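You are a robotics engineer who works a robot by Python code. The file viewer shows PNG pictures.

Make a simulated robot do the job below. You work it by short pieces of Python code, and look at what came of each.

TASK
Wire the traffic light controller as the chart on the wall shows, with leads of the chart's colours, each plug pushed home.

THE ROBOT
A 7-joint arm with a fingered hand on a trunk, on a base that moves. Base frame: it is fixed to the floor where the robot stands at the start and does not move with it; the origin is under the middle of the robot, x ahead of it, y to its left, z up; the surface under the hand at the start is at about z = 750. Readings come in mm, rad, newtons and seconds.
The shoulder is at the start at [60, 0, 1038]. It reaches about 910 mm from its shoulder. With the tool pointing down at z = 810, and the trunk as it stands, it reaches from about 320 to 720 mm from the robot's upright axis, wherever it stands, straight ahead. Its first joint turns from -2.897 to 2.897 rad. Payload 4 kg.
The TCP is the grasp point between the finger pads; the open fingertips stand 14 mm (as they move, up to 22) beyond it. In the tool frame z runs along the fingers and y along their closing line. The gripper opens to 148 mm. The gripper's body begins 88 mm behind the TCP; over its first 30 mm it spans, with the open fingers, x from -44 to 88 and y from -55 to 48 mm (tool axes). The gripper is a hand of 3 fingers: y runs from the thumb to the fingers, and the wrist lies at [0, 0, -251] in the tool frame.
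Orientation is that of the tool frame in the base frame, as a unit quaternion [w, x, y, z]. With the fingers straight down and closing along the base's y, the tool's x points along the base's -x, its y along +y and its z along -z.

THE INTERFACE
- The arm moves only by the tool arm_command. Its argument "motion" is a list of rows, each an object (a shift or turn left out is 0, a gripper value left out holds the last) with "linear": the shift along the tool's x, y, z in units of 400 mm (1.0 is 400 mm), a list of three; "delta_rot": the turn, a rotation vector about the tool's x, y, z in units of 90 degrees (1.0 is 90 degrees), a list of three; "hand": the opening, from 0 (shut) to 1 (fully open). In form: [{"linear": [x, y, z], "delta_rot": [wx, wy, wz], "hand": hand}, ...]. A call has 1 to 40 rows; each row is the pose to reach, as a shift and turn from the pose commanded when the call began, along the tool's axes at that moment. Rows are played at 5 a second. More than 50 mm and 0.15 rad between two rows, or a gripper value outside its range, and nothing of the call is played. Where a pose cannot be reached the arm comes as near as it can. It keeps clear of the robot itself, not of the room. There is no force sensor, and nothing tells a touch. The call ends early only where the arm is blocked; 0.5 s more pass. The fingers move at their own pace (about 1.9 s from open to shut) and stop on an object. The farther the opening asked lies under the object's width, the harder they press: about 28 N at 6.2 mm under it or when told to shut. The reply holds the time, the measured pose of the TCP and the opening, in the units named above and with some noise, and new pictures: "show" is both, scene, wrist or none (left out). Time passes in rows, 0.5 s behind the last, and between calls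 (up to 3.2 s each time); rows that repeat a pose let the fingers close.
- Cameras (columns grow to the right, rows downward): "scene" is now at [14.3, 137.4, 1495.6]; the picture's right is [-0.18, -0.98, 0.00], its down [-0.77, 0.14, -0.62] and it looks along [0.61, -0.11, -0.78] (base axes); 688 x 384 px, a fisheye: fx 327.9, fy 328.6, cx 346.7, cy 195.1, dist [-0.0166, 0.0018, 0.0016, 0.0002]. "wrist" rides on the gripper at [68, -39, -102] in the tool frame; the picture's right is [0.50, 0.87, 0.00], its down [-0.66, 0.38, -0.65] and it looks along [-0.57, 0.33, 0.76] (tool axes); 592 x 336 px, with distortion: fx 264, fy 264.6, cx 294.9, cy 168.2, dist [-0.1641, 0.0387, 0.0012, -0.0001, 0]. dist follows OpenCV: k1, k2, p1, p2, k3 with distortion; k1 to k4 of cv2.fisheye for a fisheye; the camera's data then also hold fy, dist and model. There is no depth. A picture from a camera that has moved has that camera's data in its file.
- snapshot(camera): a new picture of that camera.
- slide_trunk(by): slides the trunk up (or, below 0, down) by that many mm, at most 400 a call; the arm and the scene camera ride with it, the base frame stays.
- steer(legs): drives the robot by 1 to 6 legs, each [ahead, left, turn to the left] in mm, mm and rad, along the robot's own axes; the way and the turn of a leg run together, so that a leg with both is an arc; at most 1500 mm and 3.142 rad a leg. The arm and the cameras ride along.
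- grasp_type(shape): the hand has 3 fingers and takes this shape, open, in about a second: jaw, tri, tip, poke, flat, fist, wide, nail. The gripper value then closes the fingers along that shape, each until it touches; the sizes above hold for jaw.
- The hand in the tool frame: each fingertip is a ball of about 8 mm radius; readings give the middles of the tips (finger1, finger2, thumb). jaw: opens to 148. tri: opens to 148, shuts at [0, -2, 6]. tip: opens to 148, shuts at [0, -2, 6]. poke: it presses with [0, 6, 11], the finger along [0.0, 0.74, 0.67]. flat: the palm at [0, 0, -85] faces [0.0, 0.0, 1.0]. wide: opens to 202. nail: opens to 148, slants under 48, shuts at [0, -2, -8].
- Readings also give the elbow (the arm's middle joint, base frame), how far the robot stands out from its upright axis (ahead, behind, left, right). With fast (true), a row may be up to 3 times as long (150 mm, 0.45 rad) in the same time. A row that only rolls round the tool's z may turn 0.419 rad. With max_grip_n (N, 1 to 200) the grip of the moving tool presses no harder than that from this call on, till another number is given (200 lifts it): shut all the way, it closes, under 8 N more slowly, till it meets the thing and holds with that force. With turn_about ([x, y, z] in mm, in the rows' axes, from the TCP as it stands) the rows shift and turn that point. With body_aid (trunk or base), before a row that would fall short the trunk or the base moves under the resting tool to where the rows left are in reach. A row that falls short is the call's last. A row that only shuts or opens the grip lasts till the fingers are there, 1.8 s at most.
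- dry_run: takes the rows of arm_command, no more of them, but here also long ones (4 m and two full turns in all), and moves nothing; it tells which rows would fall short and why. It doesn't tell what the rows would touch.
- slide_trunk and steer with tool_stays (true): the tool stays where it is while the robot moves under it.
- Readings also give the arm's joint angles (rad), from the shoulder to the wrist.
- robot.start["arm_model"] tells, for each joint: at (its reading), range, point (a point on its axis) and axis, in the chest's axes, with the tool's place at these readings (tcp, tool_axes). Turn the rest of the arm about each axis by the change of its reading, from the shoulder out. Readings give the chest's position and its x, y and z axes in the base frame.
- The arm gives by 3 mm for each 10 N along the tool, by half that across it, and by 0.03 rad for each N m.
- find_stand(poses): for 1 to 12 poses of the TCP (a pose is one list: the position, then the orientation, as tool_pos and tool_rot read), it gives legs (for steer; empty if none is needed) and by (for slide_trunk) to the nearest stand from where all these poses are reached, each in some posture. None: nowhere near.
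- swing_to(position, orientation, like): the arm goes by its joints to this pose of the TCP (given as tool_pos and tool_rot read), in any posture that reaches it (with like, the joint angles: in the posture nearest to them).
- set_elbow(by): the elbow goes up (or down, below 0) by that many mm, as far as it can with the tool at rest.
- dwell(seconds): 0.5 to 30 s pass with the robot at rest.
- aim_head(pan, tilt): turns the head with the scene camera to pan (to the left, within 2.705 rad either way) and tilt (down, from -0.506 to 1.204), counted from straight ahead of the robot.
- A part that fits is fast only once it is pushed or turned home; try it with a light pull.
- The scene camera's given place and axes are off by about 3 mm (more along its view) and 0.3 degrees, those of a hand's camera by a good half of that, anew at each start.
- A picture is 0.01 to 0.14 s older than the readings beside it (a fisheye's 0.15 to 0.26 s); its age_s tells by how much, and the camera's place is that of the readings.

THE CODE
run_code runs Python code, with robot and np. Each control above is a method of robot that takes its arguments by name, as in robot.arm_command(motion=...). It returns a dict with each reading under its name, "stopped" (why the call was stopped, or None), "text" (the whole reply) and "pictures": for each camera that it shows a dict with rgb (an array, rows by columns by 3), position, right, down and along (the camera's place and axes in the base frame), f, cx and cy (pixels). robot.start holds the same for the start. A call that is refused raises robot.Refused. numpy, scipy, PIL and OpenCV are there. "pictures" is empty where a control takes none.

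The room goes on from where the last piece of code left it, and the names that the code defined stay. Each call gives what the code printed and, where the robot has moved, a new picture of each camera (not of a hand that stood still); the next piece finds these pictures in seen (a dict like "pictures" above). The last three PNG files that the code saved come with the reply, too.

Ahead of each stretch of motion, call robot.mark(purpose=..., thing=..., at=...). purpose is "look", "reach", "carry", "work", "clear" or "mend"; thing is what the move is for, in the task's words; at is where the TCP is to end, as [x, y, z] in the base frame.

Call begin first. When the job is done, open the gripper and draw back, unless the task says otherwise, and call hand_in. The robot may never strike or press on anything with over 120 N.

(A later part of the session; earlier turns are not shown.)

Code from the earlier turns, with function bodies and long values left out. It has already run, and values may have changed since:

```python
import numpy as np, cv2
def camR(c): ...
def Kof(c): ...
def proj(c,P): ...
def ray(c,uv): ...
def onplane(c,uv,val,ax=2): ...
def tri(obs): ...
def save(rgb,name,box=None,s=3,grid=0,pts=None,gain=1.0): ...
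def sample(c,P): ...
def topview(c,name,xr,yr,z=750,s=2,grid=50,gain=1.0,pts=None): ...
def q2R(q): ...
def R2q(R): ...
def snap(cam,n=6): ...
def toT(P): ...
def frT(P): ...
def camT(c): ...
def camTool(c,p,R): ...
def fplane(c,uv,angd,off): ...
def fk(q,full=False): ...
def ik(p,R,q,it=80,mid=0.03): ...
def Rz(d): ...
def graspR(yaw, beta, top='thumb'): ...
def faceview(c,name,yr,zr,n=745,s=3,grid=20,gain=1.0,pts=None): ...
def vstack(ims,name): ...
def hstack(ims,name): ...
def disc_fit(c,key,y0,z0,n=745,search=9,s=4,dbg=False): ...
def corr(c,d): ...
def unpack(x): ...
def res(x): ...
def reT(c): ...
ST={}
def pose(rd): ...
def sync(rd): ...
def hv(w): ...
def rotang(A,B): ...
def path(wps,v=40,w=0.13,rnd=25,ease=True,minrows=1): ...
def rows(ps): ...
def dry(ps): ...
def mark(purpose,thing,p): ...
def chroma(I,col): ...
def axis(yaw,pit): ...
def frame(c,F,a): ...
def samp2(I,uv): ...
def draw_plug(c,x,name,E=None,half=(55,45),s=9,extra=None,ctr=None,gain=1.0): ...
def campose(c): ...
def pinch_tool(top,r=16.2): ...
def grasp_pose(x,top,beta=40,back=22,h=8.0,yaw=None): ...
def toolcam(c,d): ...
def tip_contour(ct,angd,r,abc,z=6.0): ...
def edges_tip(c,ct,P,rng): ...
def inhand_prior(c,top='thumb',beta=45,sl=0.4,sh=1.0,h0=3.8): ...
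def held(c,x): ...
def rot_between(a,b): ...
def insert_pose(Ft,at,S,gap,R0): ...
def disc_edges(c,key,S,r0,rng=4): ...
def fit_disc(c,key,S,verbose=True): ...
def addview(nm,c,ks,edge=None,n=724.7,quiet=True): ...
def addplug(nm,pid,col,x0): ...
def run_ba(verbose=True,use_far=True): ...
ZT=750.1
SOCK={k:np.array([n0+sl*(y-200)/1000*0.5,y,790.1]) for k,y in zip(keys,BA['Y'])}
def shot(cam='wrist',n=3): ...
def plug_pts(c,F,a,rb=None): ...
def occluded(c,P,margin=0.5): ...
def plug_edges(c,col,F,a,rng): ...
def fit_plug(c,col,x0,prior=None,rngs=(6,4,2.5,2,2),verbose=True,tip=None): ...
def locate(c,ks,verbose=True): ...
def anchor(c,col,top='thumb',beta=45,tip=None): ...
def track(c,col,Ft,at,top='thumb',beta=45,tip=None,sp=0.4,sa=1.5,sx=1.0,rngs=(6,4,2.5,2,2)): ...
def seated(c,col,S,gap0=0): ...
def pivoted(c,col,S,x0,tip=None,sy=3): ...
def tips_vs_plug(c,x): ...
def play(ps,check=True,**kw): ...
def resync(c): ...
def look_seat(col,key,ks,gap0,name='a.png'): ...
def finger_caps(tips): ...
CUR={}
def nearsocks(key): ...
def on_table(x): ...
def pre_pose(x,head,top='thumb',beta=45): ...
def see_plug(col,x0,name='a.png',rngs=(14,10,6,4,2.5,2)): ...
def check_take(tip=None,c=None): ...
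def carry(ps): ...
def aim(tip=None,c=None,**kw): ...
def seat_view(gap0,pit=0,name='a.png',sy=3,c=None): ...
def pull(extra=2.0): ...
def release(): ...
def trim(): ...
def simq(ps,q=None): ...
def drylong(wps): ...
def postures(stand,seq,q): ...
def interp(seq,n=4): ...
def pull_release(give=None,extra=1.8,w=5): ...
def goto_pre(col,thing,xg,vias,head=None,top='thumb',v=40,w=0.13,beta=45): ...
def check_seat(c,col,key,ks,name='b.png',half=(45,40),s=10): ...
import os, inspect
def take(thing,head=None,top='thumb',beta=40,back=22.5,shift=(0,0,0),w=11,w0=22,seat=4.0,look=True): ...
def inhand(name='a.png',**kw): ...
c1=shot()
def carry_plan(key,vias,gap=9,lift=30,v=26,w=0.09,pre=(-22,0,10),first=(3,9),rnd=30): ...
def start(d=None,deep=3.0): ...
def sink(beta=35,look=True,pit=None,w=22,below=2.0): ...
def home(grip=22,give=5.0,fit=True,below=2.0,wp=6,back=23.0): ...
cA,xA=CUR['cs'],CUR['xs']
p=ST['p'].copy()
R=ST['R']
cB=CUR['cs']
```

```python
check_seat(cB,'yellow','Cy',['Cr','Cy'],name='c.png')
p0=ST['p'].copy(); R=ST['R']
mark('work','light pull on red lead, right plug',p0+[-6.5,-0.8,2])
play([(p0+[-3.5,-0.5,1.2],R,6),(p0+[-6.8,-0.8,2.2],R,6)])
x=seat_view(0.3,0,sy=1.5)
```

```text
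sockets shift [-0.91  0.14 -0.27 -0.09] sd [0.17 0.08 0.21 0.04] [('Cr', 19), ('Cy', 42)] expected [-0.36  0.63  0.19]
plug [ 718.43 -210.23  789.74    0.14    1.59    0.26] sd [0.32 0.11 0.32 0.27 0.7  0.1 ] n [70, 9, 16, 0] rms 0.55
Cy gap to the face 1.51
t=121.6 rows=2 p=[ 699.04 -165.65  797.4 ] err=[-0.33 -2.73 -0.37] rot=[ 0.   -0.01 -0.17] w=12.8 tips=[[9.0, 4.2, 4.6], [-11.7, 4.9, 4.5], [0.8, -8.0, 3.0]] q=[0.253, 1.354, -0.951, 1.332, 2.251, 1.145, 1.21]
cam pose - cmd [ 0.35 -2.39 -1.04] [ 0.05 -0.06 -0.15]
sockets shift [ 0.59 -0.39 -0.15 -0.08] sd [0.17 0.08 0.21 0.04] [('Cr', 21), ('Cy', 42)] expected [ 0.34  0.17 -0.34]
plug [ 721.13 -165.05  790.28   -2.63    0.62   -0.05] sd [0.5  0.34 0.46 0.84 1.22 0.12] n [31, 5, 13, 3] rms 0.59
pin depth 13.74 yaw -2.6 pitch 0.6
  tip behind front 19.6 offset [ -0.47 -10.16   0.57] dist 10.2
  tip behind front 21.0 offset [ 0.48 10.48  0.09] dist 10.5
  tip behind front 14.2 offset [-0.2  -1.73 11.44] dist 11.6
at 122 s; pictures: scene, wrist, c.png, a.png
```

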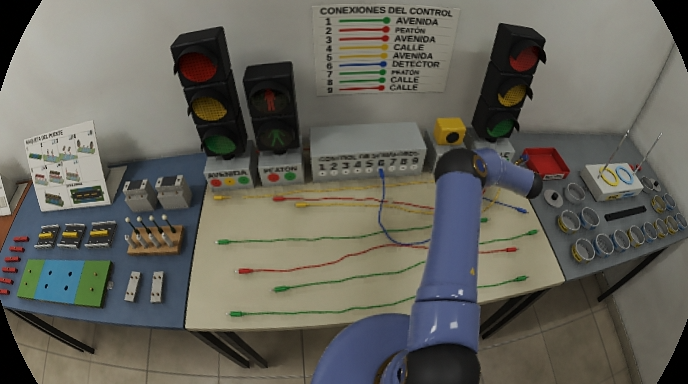

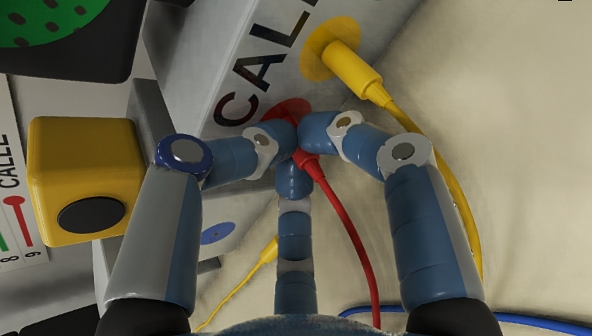

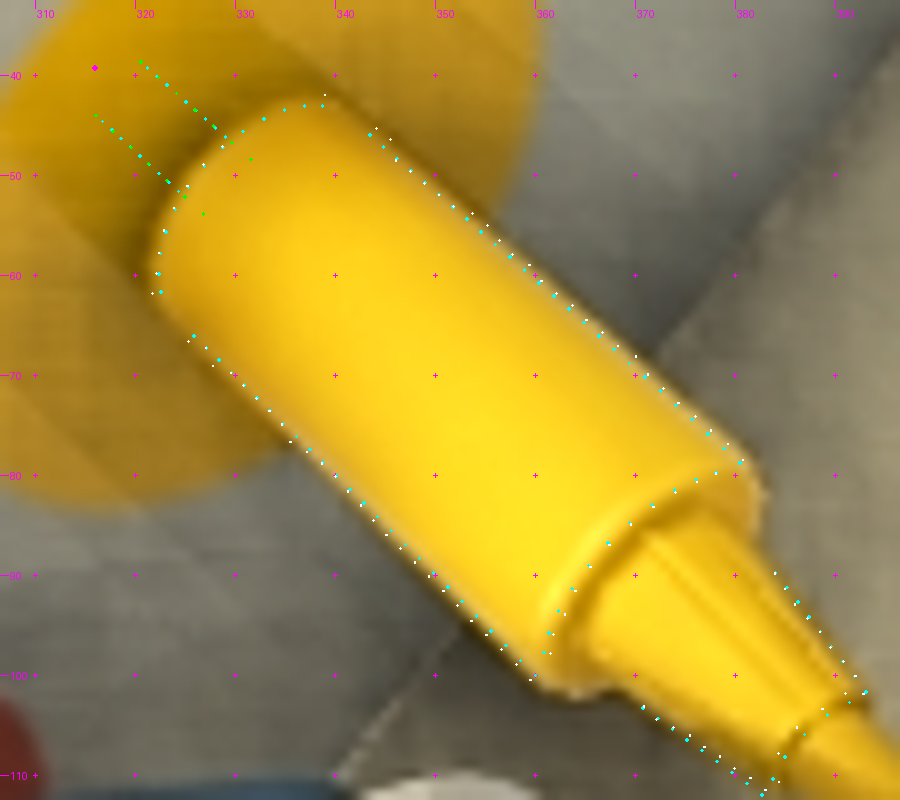

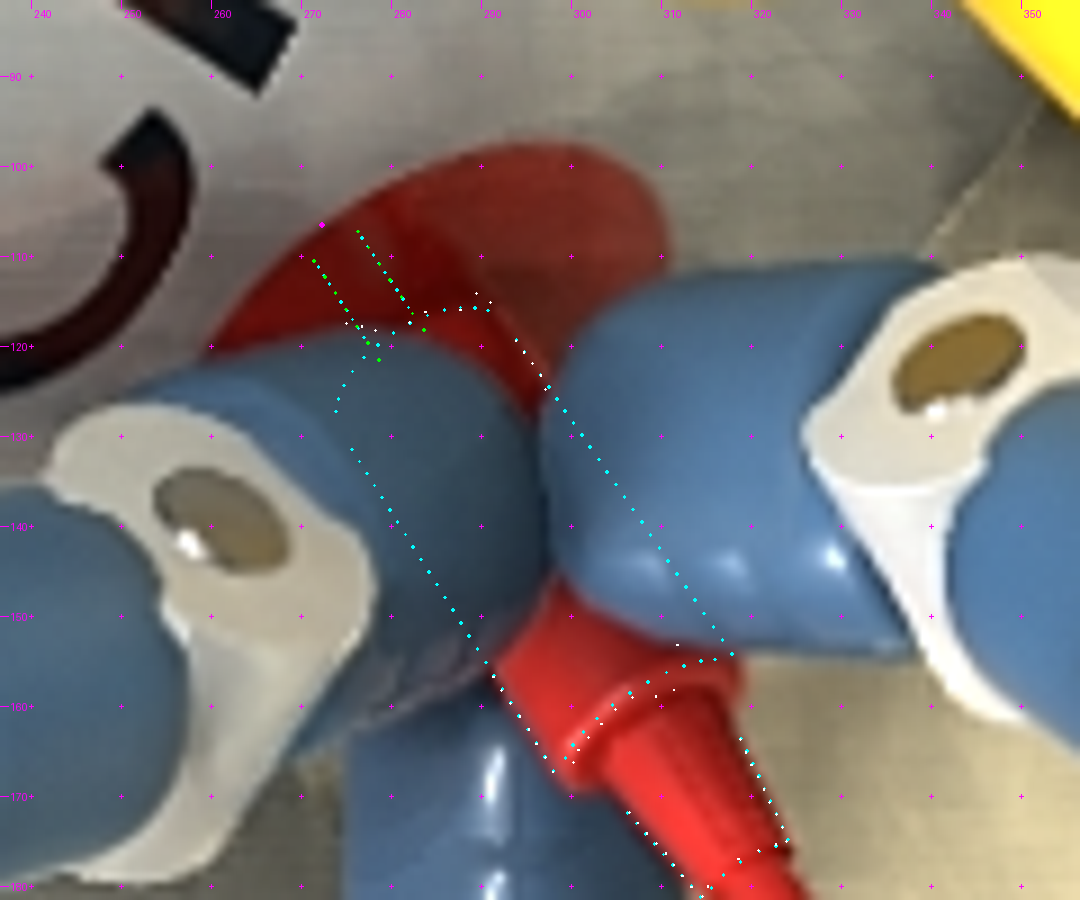

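```python
c=CUR['cs']; p0=ST['p'].copy(); R=ST['R']
# pose for the yellow plug: same hand pose as at the red one, 45 mm to the right, 3 mm farther back
pY=CUR['p4']+[CUR['gap0']-0.8-2.2,-45+0.6,0.6]
print(p0,pY)
mark('clear','red lead, right plug in socket CALLE red',p0+[-5,0,20])
ps=[(p0+[0.7,0,0],R,15),(p0+[-1.5,0,3],R,20)]
keep=ST['p']; ST['p']=ps[-1][0]; ST['w']=20
ps2=path([(p0+[-5,0,21],R,20),(pY+[-3,0,21],R,20),(pY,R,20)],v=18,rnd=8); ST['p']=keep
for p,_,w in ps+ps2: print(p,w)
play(ps+ps2[:2],max_grip_n=7) if False else None
mark('mend','yellow lead, plug in socket CALLE yellow',pY)
play(ps+ps2)
CUR.update(col='yellow',key='Cy',thing='yellow lead, right plug',ks=['Cy','Cg'])
x=seat_view(1.4,1,sy=1.5)
```

```text
[ 699.37 -162.92  797.77] [ 695.17 -207.52  798.47]
[ 700.07 -162.92  797.77] 15
[ 697.87 -162.92  800.77] 20
[ 697.09 -162.92  804.79] 20
[ 694.94 -164.27  815.55] 20
[ 693.62 -178.08  819.01] 20
[ 692.78 -195.23  819.28] 20
[ 692.95 -207.04  814.21] 20
[ 694.59 -207.52  802.53] 20
[ 695.17 -207.52  798.47] 20
t=124.0 rows=9 p=[ 693.38 -209.79  796.9 ] err=[-1.79 -2.27 -1.57] rot=[ 0.08  0.19 -0.02] w=20.6 tips=[[14.8, 9.0, 6.2], [-15.9, 8.8, 5.8], [-0.4, -18.5, 6.3]] q=[0.375, 1.415, -0.974, 1.154, 2.217, 1.157, 1.285]
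cam pose - cmd [-2.12 -2.   -1.44] [ 0.17  0.17 -0.03]
sockets shift [-0.5   0.12  0.11 -0.09] sd [0.19 0.08 0.21 0.03] [('Cy', 24), ('Cg', 48)] expected [-0.16  0.14  0.07]
plug [ 720.02 -210.02  790.27   -1.5     4.32    0.06] sd [0.53 0.32 0.45 0.83 1.26 0.1 ] n [58, 4, 15, 1] rms 0.53
pin depth 13.67 yaw -1.5 pitch 4.3
  tip behind front 27.0 offset [ -0.23 -14.97  -2.18] dist 15.1
  tip behind front 27.9 offset [ 0.53 15.71 -1.62] dist 15.8
  tip behind front 9.8 offset [-1.42  0.6  18.99] dist 19.1
at 124 s; pictures: scene, wrist, a.png
```

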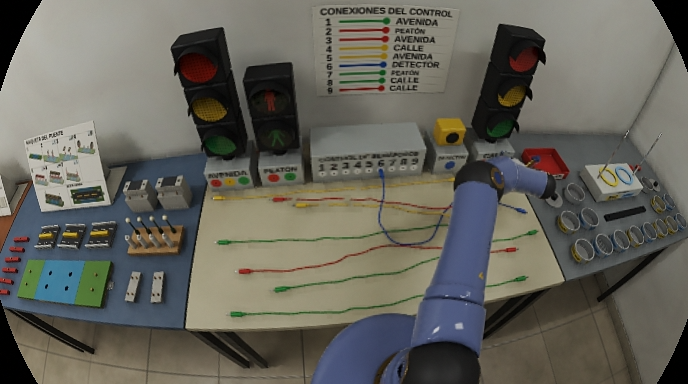

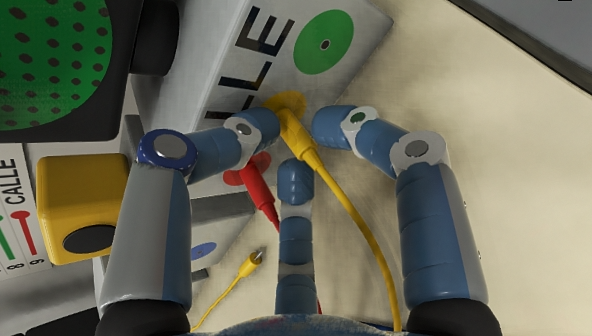

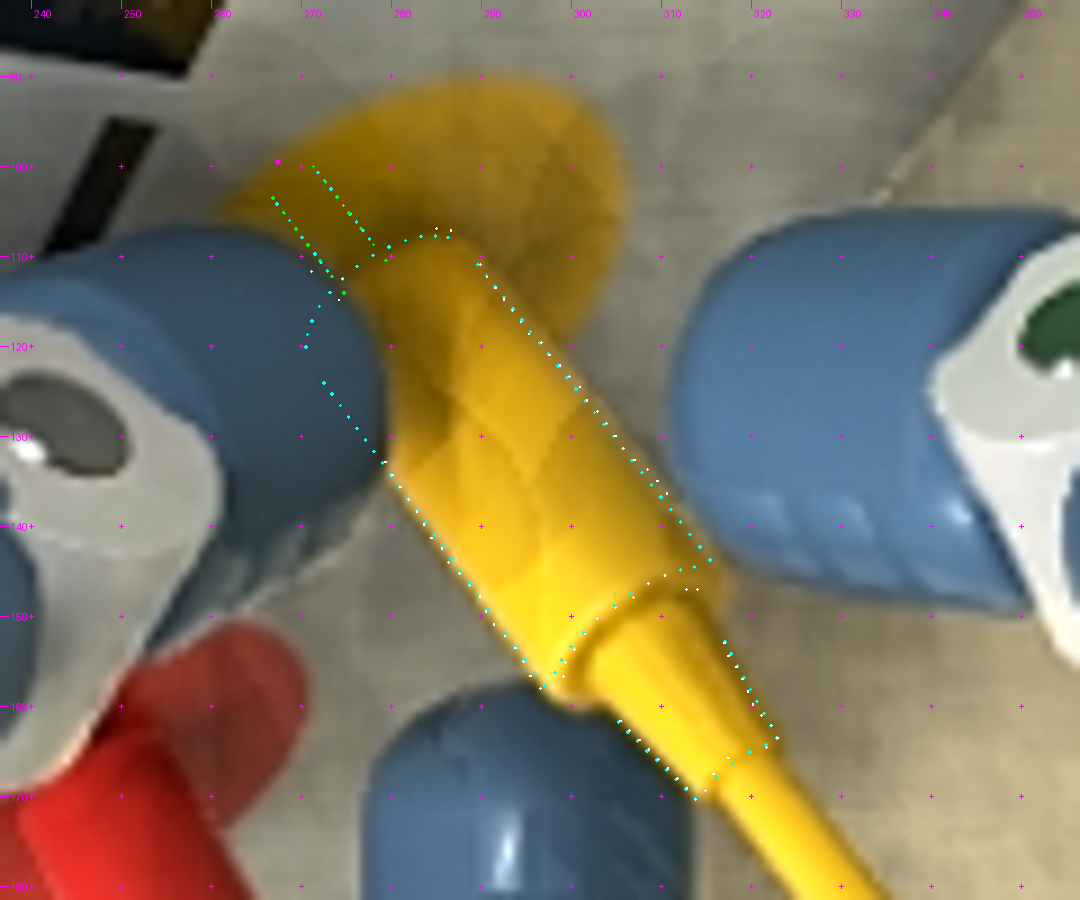

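```python
cA,xA,SA=CUR['cs'],CUR['xs'],CUR['S']
p=ST['p']+[2.6,0,0.2]; R=ST['R']
mark('work','yellow lead, plug pushed home in socket CALLE yellow',p+[2,0,0])
play([(p,R,6),(p+[0.5,0,0],R,6),(p+[3,0.5,-0.7],R,6),(p+[5.5,1.4,-1.0],R,6),(p+[7,0.6,-2.0],R,6),(p+[8,1.6,-1.8],R,6)],max_grip_n=22)
x=seat_view(0.3,1,sy=1.5); cB=CUR['cs']
```

```text
t=125.2 rows=6 p=[ 700.61 -208.31  796.3 ] err=[-5.16 -2.39 -0.57] rot=[ 0.01  0.18 -0.24] w=14.9 tips=[[11.1, 5.1, 4.3], [-11.6, 4.4, 3.8], [0.1, -8.8, 2.1]] q=[0.375, 1.421, -0.969, 1.126, 2.208, 1.134, 1.302]
cam pose - cmd [-6.21 -2.67 -1.63] [ 0.13  0.31 -0.24]
sockets shift [-0.9   0.52 -1.44 -0.09] sd [0.18 0.08 0.22 0.04] [('Cy', 19), ('Cg', 48)] expected [-0.52 -0.14 -0.53]
plug [ 719.23 -209.22  788.83   -2.41   -0.54   -0.1 ] sd [0.53 0.34 0.47 0.84 1.29 0.12] n [35, 3, 16, 0] rms 0.58
pin depth 13.28 yaw -2.4 pitch -0.5
  tip behind front 18.7 offset [ -0.48 -11.24  -0.44] dist 11.3
  tip behind front 19.6 offset [ 0.48 11.42  0.46] dist 11.4
  tip behind front 13.0 offset [ 0.11 -0.06 12.25] dist 12.3
at 125 s; pictures: scene, wrist, a.png
```

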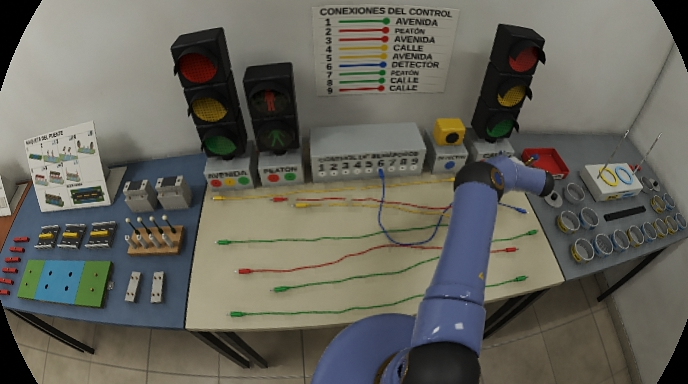

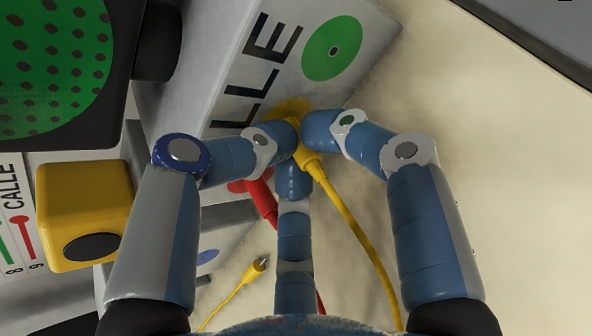

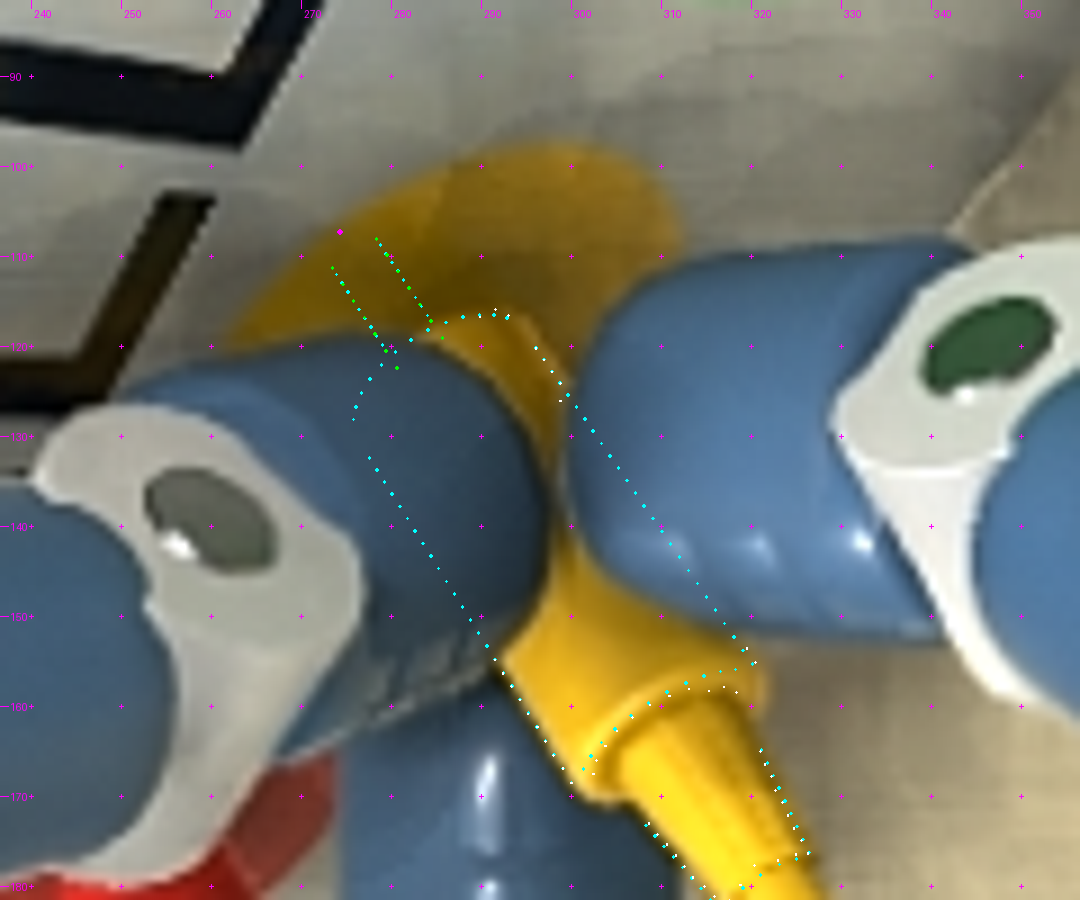

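```python
p=ST['p'].copy(); R=ST['R']
play([(p+[0,0,0.5],R,2),(p+[1.5,0.5,0.6],R,2),(p+[2.5,-0.6,-0.3],R,2),(p+[3.5,0.5,0.0],R,2)],max_grip_n=28)
x=seat_view(0.3,1,sy=1.5); cC=CUR['cs']
hstack([save(c_['rgb'],None,(255,85,335,185),s=6,gain=1.4,grid=10) for c_ in (cA,cB,cC)],'b.png')
```

```text
t=126.3 rows=4 p=[ 703.17 -209.18  797.5 ] err=[-6.1  -3.76  0.63] rot=[ 0.01  0.18 -0.24] w=14.3 tips=[[11.1, 5.1, 4.3], [-9.6, 6.1, 4.4], [0.3, -5.4, 1.2]] q=[0.377, 1.422, -0.969, 1.114, 2.204, 1.127, 1.311]
cam pose - cmd [-5.52 -3.27  0.45] [ 0.08  0.27 -0.2 ]
sockets shift [ 1.08  0.54 -0.16 -0.08] sd [0.17 0.08 0.22 0.04] [('Cy', 18), ('Cg', 48)] expected [ 0.29  0.24 -0.09]
plug [ 722.14 -209.3   790.08   -2.11    1.99   -0.04] sd [0.46 0.33 0.46 0.75 1.21 0.12] n [31, 4, 16, 1] rms 0.5
pin depth 14.21 yaw -2.1 pitch 2.0
  tip behind front 17.4 offset [ -0.45 -11.13   1.18] dist 11.2
  tip behind front 18.6 offset [0.34 9.53 0.38] dist 9.5
  tip behind front 13.9 offset [-0.41 -0.23 11.44] dist 11.4
at 126 s; pictures: scene, wrist, a.png, b.png
```

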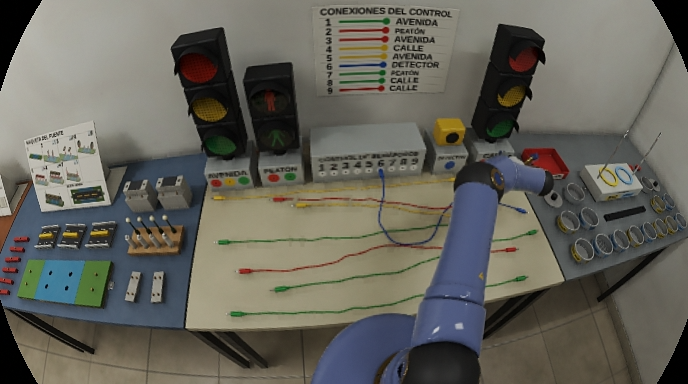

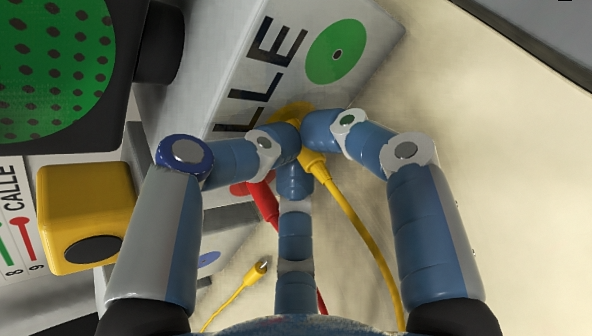

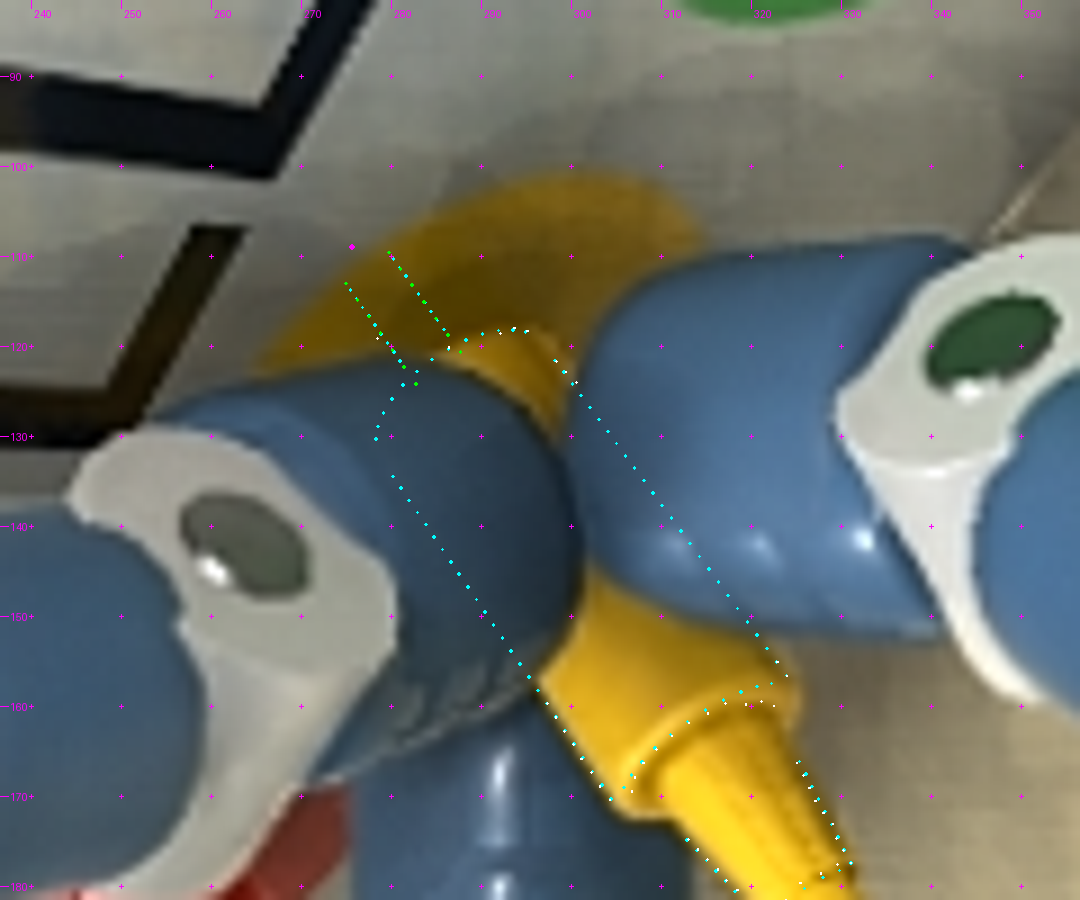

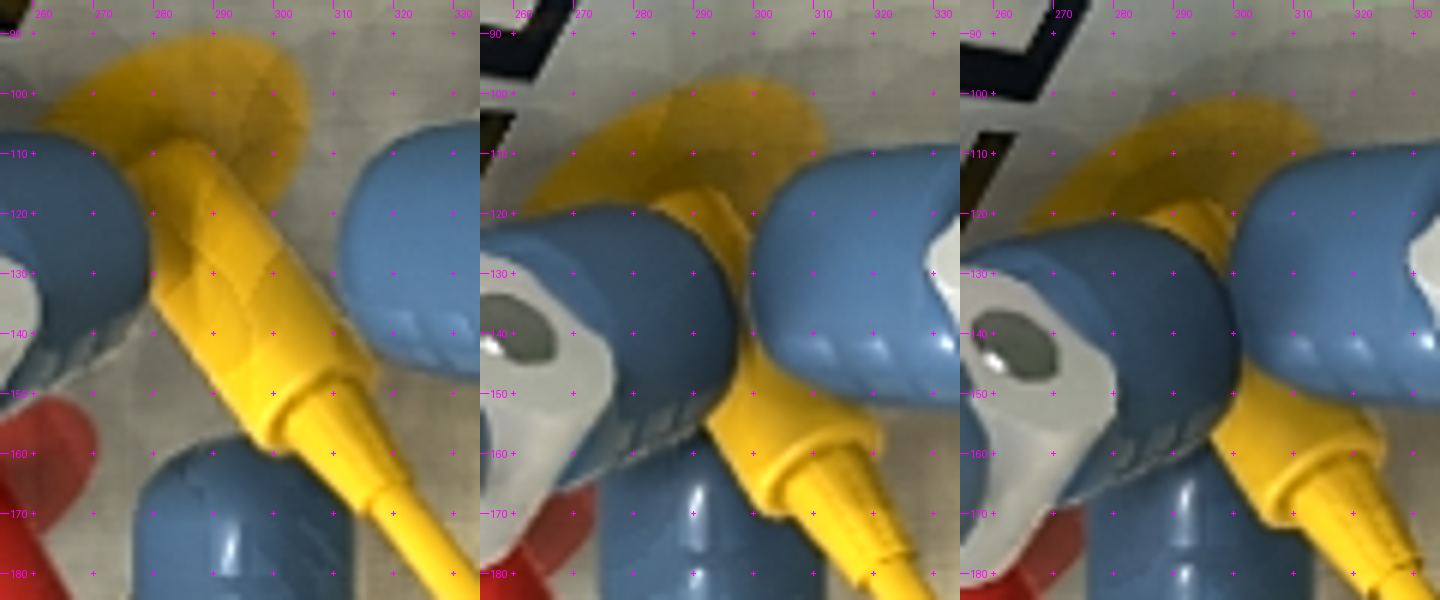

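```python
print(onplane(c1,[[247,203],[243,222],[237,243]],756))
P=onplane(c1,[[245,217],[238,243]],756); dd=P[0]-P[1]
xy,E=fit_plug(c1,'yellow',np.r_[P[0],np.degrees(np.arctan2(dd[1],dd[0])),0],prior=on_table,rngs=(8,6,4,2.5,2))
draw_plug(c1,xy,'a.png',E,half=(45,50),s=8,gain=1.3)
topview(c1,'b.png',(560,740),(-200,60),z=752,s=4,grid=20,gain=1.1)
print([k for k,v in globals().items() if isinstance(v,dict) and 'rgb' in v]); print(sorted(os.listdir('pics'))[:30],len(os.listdir('pics')))
```

```text
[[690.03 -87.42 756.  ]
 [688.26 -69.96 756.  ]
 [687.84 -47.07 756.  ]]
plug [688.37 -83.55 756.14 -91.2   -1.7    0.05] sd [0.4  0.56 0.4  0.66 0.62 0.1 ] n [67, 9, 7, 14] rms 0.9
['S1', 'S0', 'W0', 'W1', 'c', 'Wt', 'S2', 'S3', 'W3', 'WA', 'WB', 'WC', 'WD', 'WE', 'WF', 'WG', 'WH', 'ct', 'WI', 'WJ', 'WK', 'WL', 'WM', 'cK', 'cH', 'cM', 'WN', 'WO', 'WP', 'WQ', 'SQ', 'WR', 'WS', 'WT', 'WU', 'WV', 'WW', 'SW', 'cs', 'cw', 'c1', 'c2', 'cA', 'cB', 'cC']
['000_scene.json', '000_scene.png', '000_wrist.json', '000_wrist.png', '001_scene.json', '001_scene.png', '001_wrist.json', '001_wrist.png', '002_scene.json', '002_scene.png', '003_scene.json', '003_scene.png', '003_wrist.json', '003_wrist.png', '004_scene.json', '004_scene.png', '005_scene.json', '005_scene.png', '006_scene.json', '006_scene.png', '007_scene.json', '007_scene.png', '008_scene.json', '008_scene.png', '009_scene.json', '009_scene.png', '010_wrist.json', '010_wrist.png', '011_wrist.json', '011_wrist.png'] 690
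at 126 s; pictures: a.png, b.png
```

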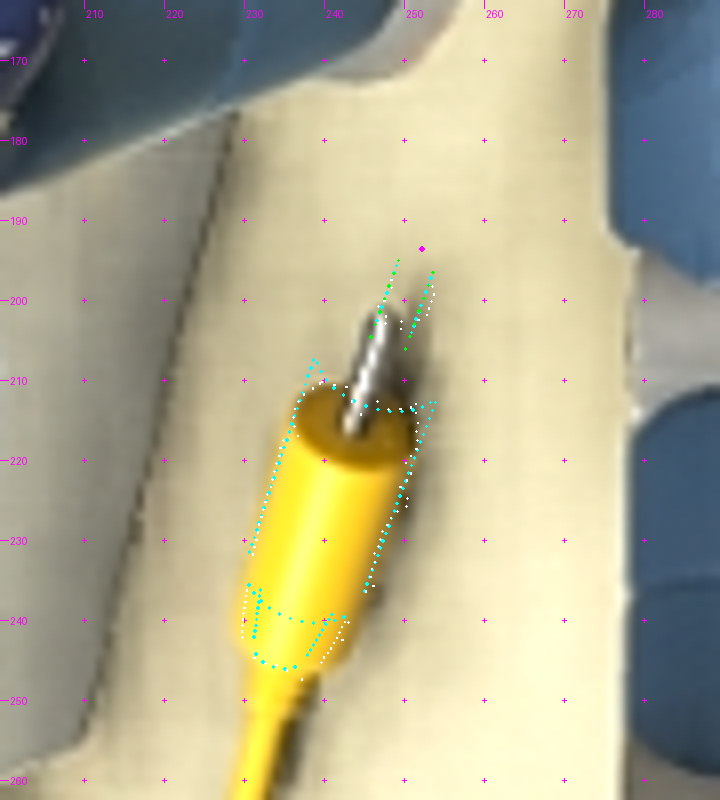

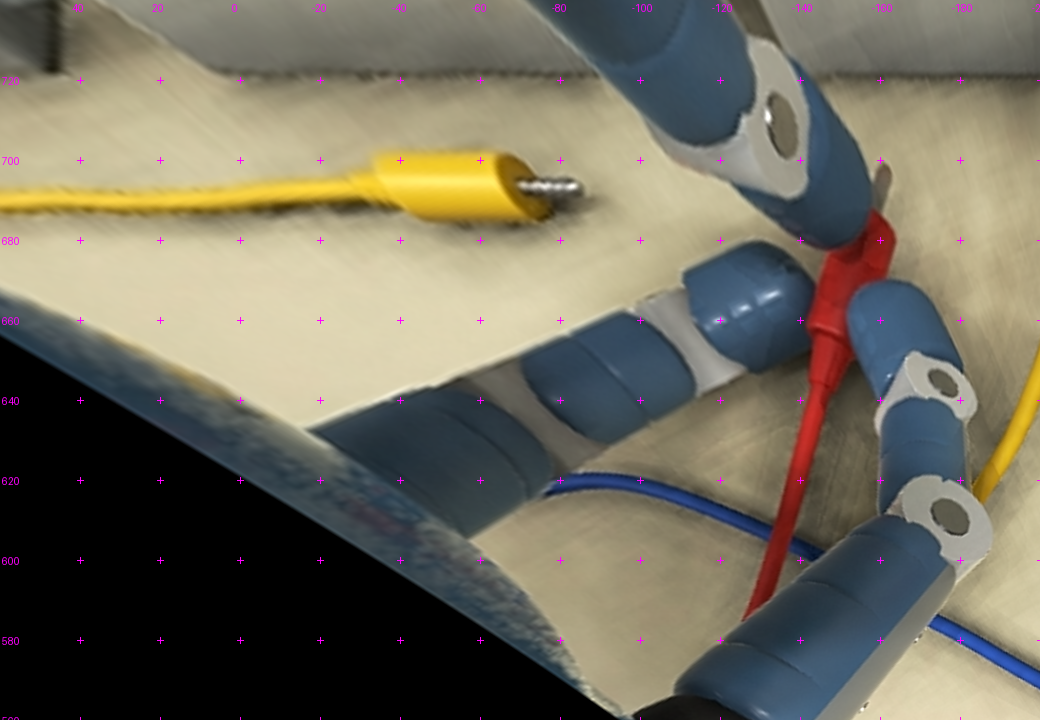

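```python
BOX={'AVE':(721,855,570,712,750,835),'PEA':(721,855,411,541,750,835),'CTL':(721,855,44,385,750,860),'DET':(721,855,-99,5,750,835),'CAL':(720.4,855,-280,-141,750,835),
 'btn':(755,825,-82,-12,835,905),'hAVE':(733,845,585,697,860,1180),'hPEA':(733,845,420,532,860,1080),'hCAL':(733,845,-266,-154,860,1180),'wall':(930,1000,-2000,2000,0,3000)}
PLUGGED={'s6':'blue','Cy':'yellow','Cr':'red'}
def tips_for(w):
    r=(w+16)/2; return np.array([[.866*r,.5*r,6],[-.866*r,.5*r,6],[0,-r,6]])
def hand_pts(w):
    P=[];Rr=[];N=[]
    for i,(A,B,r,j) in enumerate(finger_caps(tips_for(w))):
        for s in np.linspace(0,1,5): P.append(A+(B-A)*s); Rr.append(r if i%3 else 8+s); N.append('f1 f2 th'.split()[j]+'.'+str(i%3))
    for z in (-98,-125):
        for th in np.radians(np.arange(0,360,30)): P.append([38*np.cos(th),38*np.sin(th),z]); Rr.append(10); N.append('palm')
    for z in (-160,-200,-251,-290): P.append([0,0,z]); Rr.append(52); N.append('wrist')
    P.append([68,-39,-112]); Rr.append(24); N.append('cam')
    return np.array(P,float),np.array(Rr),N
def clear(ps,skip=(),show=4,table=False):
    best={}
    for i,(p,R,w) in enumerate(ps):
        P,Rr,N=hand_pts(w); X=p+P@R.T
        def upd(k,d):
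            j=int(d.argmin())
            if k not in best or d[j]<best[k][0]: best[k]=(round(float(d[j]),1),N[j],i)
        for k,b in BOX.items():
            lo,hi=np.array(b[0::2]),np.array(b[1::2]); q=np.maximum(lo-X,X-hi)
            upd(k,np.linalg.norm(np.maximum(q,0),axis=1)+np.minimum(q.max(1),0)-Rr)
        if table: upd('table',X[:,2]-ZT-Rr)
        for k in PLUGGED:
            if k in skip: continue
            t=np.arange(0,39,2.); rr=np.where(t<=28,6,4.2-(t-28)*0.145); A=SOCK[k]-np.outer(t,[1,0,0])
            upd(k,(np.linalg.norm(X[:,None]-A[None],axis=2)-rr).min(1)-Rr)
    print('clear:',sorted([(v[0],k,v[1],v[2]) for k,v in best.items()])[:show])
def leave_rows(give=4.0,pull=1.3,wq=None,side=0.0):
    p0=ST['p'].copy(); R=ST['R']; wq=ST['w'] if wq is None else wq; b=give+pull; p1=p0+[-b,-0.2*give,0.3*give]
    return [(0.5*(p0+p1),R,wq),(p1,R,wq)],[(p1+[-0.3,0.5*side,0],R,14),(p1+[-4,side,3],R,19),(p1+[-10,side,13],R,22)]
def chain(ps,wps,**kw):
    keep=dict(ST); ST.update(p=ps[-1][0],R=ps[-1][1],w=ps[-1][2]); out=path(wps,**kw); ST.update(keep); return out
a,b=leave_rows(give=4.0)
xg=np.array([689,-74,756,-89,0.]); pB,Rg=pre_pose(np.r_[xg[:3],-89],-62,beta=40)
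ps2=chain(b,[(np.array([672,-185,830.]),graspR(-8,38),25),(np.array([662,-70,822.]),graspR(-52,40),25),(pB,Rg,25)],v=36,w=0.13,rnd=30)
print(pB,len(ps2)); clear(b+ps2,table=True,show=6)
dry(a+b+ps2); print(simq(a+b+ps2)[[0,6,10,-1]])
```

```text
[681.68 -38.96 793.44] 11
clear: [(-5.5, 'CAL', 'th.0', 0), (-3.8, 'Cy', 'f1.0', 0), (-0.5, 'Cr', 'f2.1', 0), (11.5, 'DET', 'f2.1', 13), (20.6, 'CTL', 'f2.2', 13), (23.2, 'table', 'f1.0', 13)]
16 rows; every row is in reach
fingertips at the last pose, as now bent (base frame): [[615.0, -273.0, 786.0], [635.0, -270.0, 785.0], [626.0, -276.0, 796.0]]
[[ 0.41  1.38 -0.87  1.11  2.13  1.08  1.27  0.  ]
 [ 0.49  1.08 -0.51  1.39  1.93  0.81  1.11  0.  ]
 [ 0.05  0.95 -0.63  1.77  2.63  0.42  0.96  0.  ]
 [-0.33  1.15 -0.78  1.59  2.54 -0.17  1.77  0.  ]]
at 126 s; pictures: scene, wrist
```

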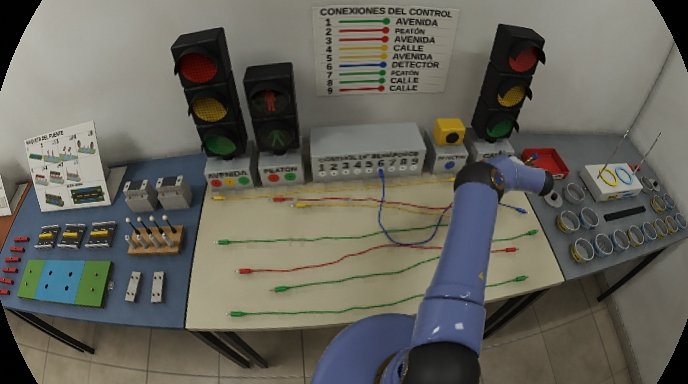

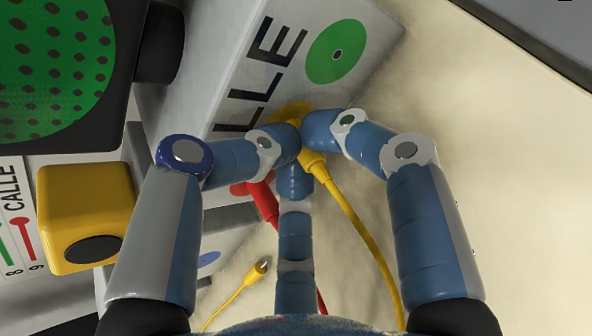

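```python
def leave_rows(give=4.0,pull=1.3,wq=None,side=0.0):
    p0=ST['p'].copy(); R=ST['R']; wq=ST['w'] if wq is None else wq; b=give+pull; p1=p0+[-b,-0.2*give,0.3*give]
    return [(0.5*(p0+p1),R,wq),(p1,R,wq)],[(p1+[-0.3,0.5*side,0],R,13),(p1+[-5,side,2],R,18),(p1+[-11,side,13],R,22)]
a,b=leave_rows(give=3.8,pull=1.2)
mark('work','light pull on yellow lead, plug in socket CALLE yellow',a[-1][0]); play(a)
x=seat_view(0.2,1,sy=1.5,name='b.png')
ps2=chain(b,[(np.array([672,-185,830.]),graspR(-8,38),25),(np.array([662,-70,822.]),graspR(-52,40),25),(pB,Rg,25)],v=36,w=0.13,rnd=30)
mark('clear','yellow lead, plug in socket CALLE yellow',b[-1][0]); 
mark('reach','second yellow lead, right plug',pB)
play(b+ps2,max_grip_n=3); CUR['ks']=None
c,x=see_plug('yellow',xg)
```

```text
t=126.9 rows=2 p=[ 702.72 -209.13  797.5 ] err=[-1.55 -2.95 -0.51] rot=[-0.01  0.06 -0.35] w=14.0 tips=[[11.1, 5.1, 4.3], [-10.0, 5.6, 3.4], [0.3, -5.4, 1.2]] q=[0.377, 1.419, -0.965, 1.121, 2.206, 1.129, 1.302]
cam pose - cmd [-0.92 -2.38 -0.75] [ 0.08  0.14 -0.17]
sockets shift [ 0.98  0.54 -0.21 -0.09] sd [0.17 0.08 0.22 0.03] [('Cy', 18), ('Cg', 48)] expected [ 0.32  0.29 -0.12]
plug [ 721.75 -209.33  789.93   -1.83    1.32   -0.1 ] sd [0.47 0.34 0.46 0.72 1.19 0.12] n [31, 4, 16, 0] rms 0.5
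pin depth 13.93 yaw -1.8 pitch 1.3
  tip behind front 17.5 offset [ -0.37 -10.88   1.07] dist 10.9
  tip behind front 19.1 offset [ 0.3  10.17  1.24] dist 10.3
  tip behind front 14.1 offset [-0.26  0.01 11.37] dist 11.4
t=130.2 rows=14 p=[680.36 -39.37 791.2 ] err=[-1.32 -0.41 -2.24] rot=[-0.22  0.   -0.07] w=26.0 tips=[[18.6, 9.8, 5.5], [-17.7, 9.7, 5.8], [0.3, -20.8, 6.0]] q=[-0.326, 1.143, -0.768, 1.597, 2.464, -0.175, 1.833]
cam pose - cmd [-0.22 -1.28 -1.46] [-0.08 -0.1  -0.04]
plug [688.27 -76.37 756.51 -89.5   -0.04  -0.04] sd [0.28 0.19 0.38 0.53 0.68 0.09] n [50, 13, 5, 17] rms 0.3
at 130 s; pictures: scene, wrist, b.png, a.png
```

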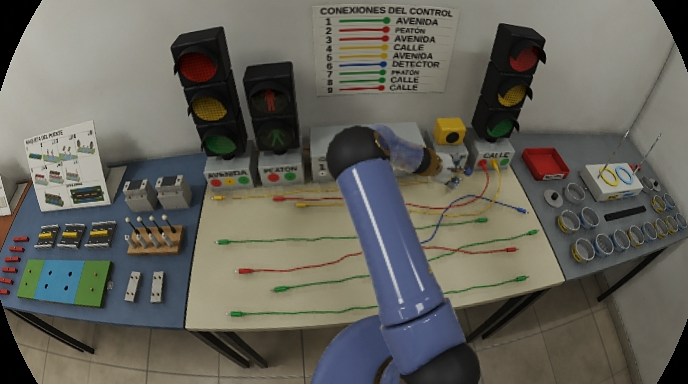

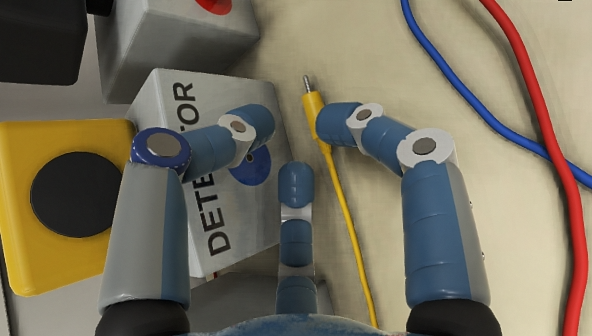

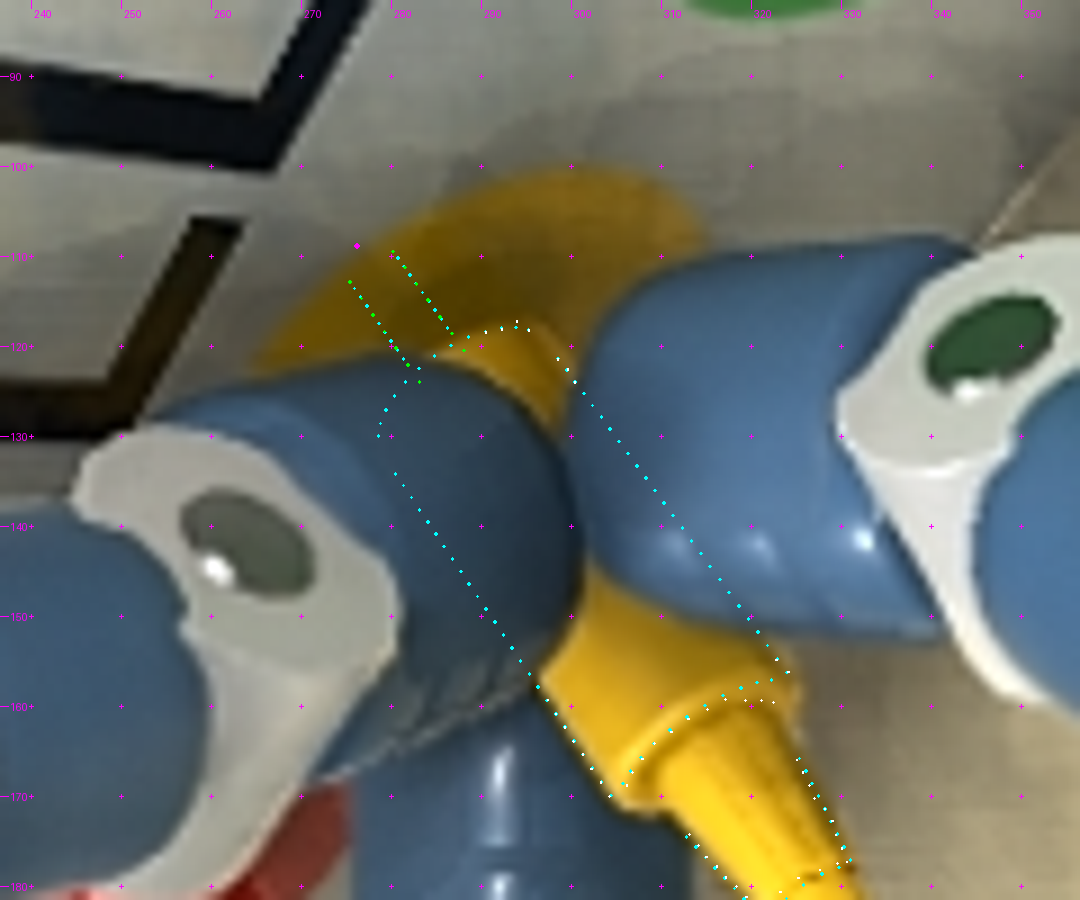

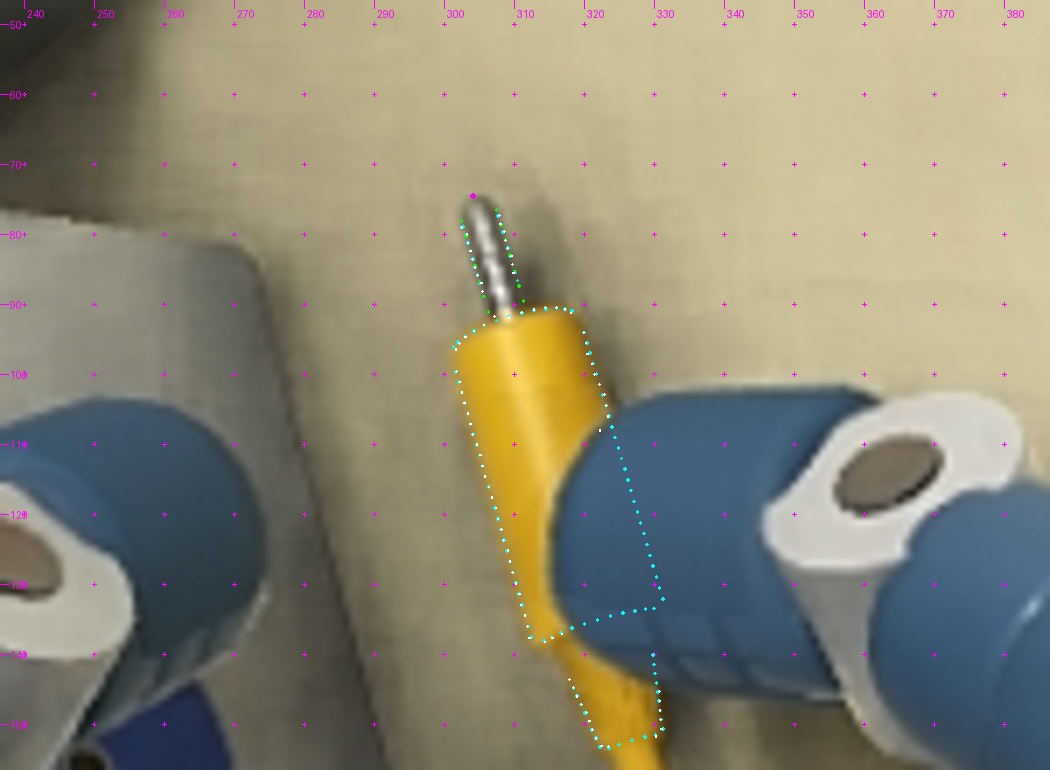

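```python
R=graspR(-64,40); P=x[:3]-axis(x[3],0)*20.5; P[2]=ZT+8.8
clear([(P-R@pinch_tool('thumb',16),R,25)],table=True)
x=take('second yellow lead, right plug',head=-64,back=20.5,w0=25,seat=3.3)
```

```text
clear: [(-1.4, 'table', 'f1.0', 0), (3.4, 'DET', 'f2.2', 0), (25.4, 'CTL', 'palm', 0), (55.0, 'btn', 'th.2', 0)]
t=133.1 rows=8 p=[688.59 -55.73 766.9 ] err=[ 0.04 -0.65 -0.53] rot=[-0.31  0.08  0.23] w=12.2 tips=[[10.4, 4.4, 4.0], [-11.2, 1.9, 4.5], [-0.4, -11.6, 4.7]] q=[-0.248, 1.203, -0.707, 1.503, 2.374, -0.218, 1.932]
cam pose - cmd [ 0.71 -1.34 -1.49] [-0.15 -0.06  0.25]
plug [695.63 -75.02 755.65 -72.77   0.41  -0.15] sd [0.34 0.16 0.42 0.45 0.6  0.11] n [37, 9, 15, 18] rms 0.48
in hand: front 18.7 ahead of pinch, lat 0.4, up -2.2, yaw -9.0, pitch 0.2
  tip behind front 17.7 offset [-10.33  -3.17   4.48] dist 11.7
  tip behind front 19.1 offset [10.34  3.25  6.08] dist 12.4
  tip behind front 8.7 offset [ 1.45  0.57 16.25] dist 16.3
at 133 s; pictures: scene, wrist, a.png
```

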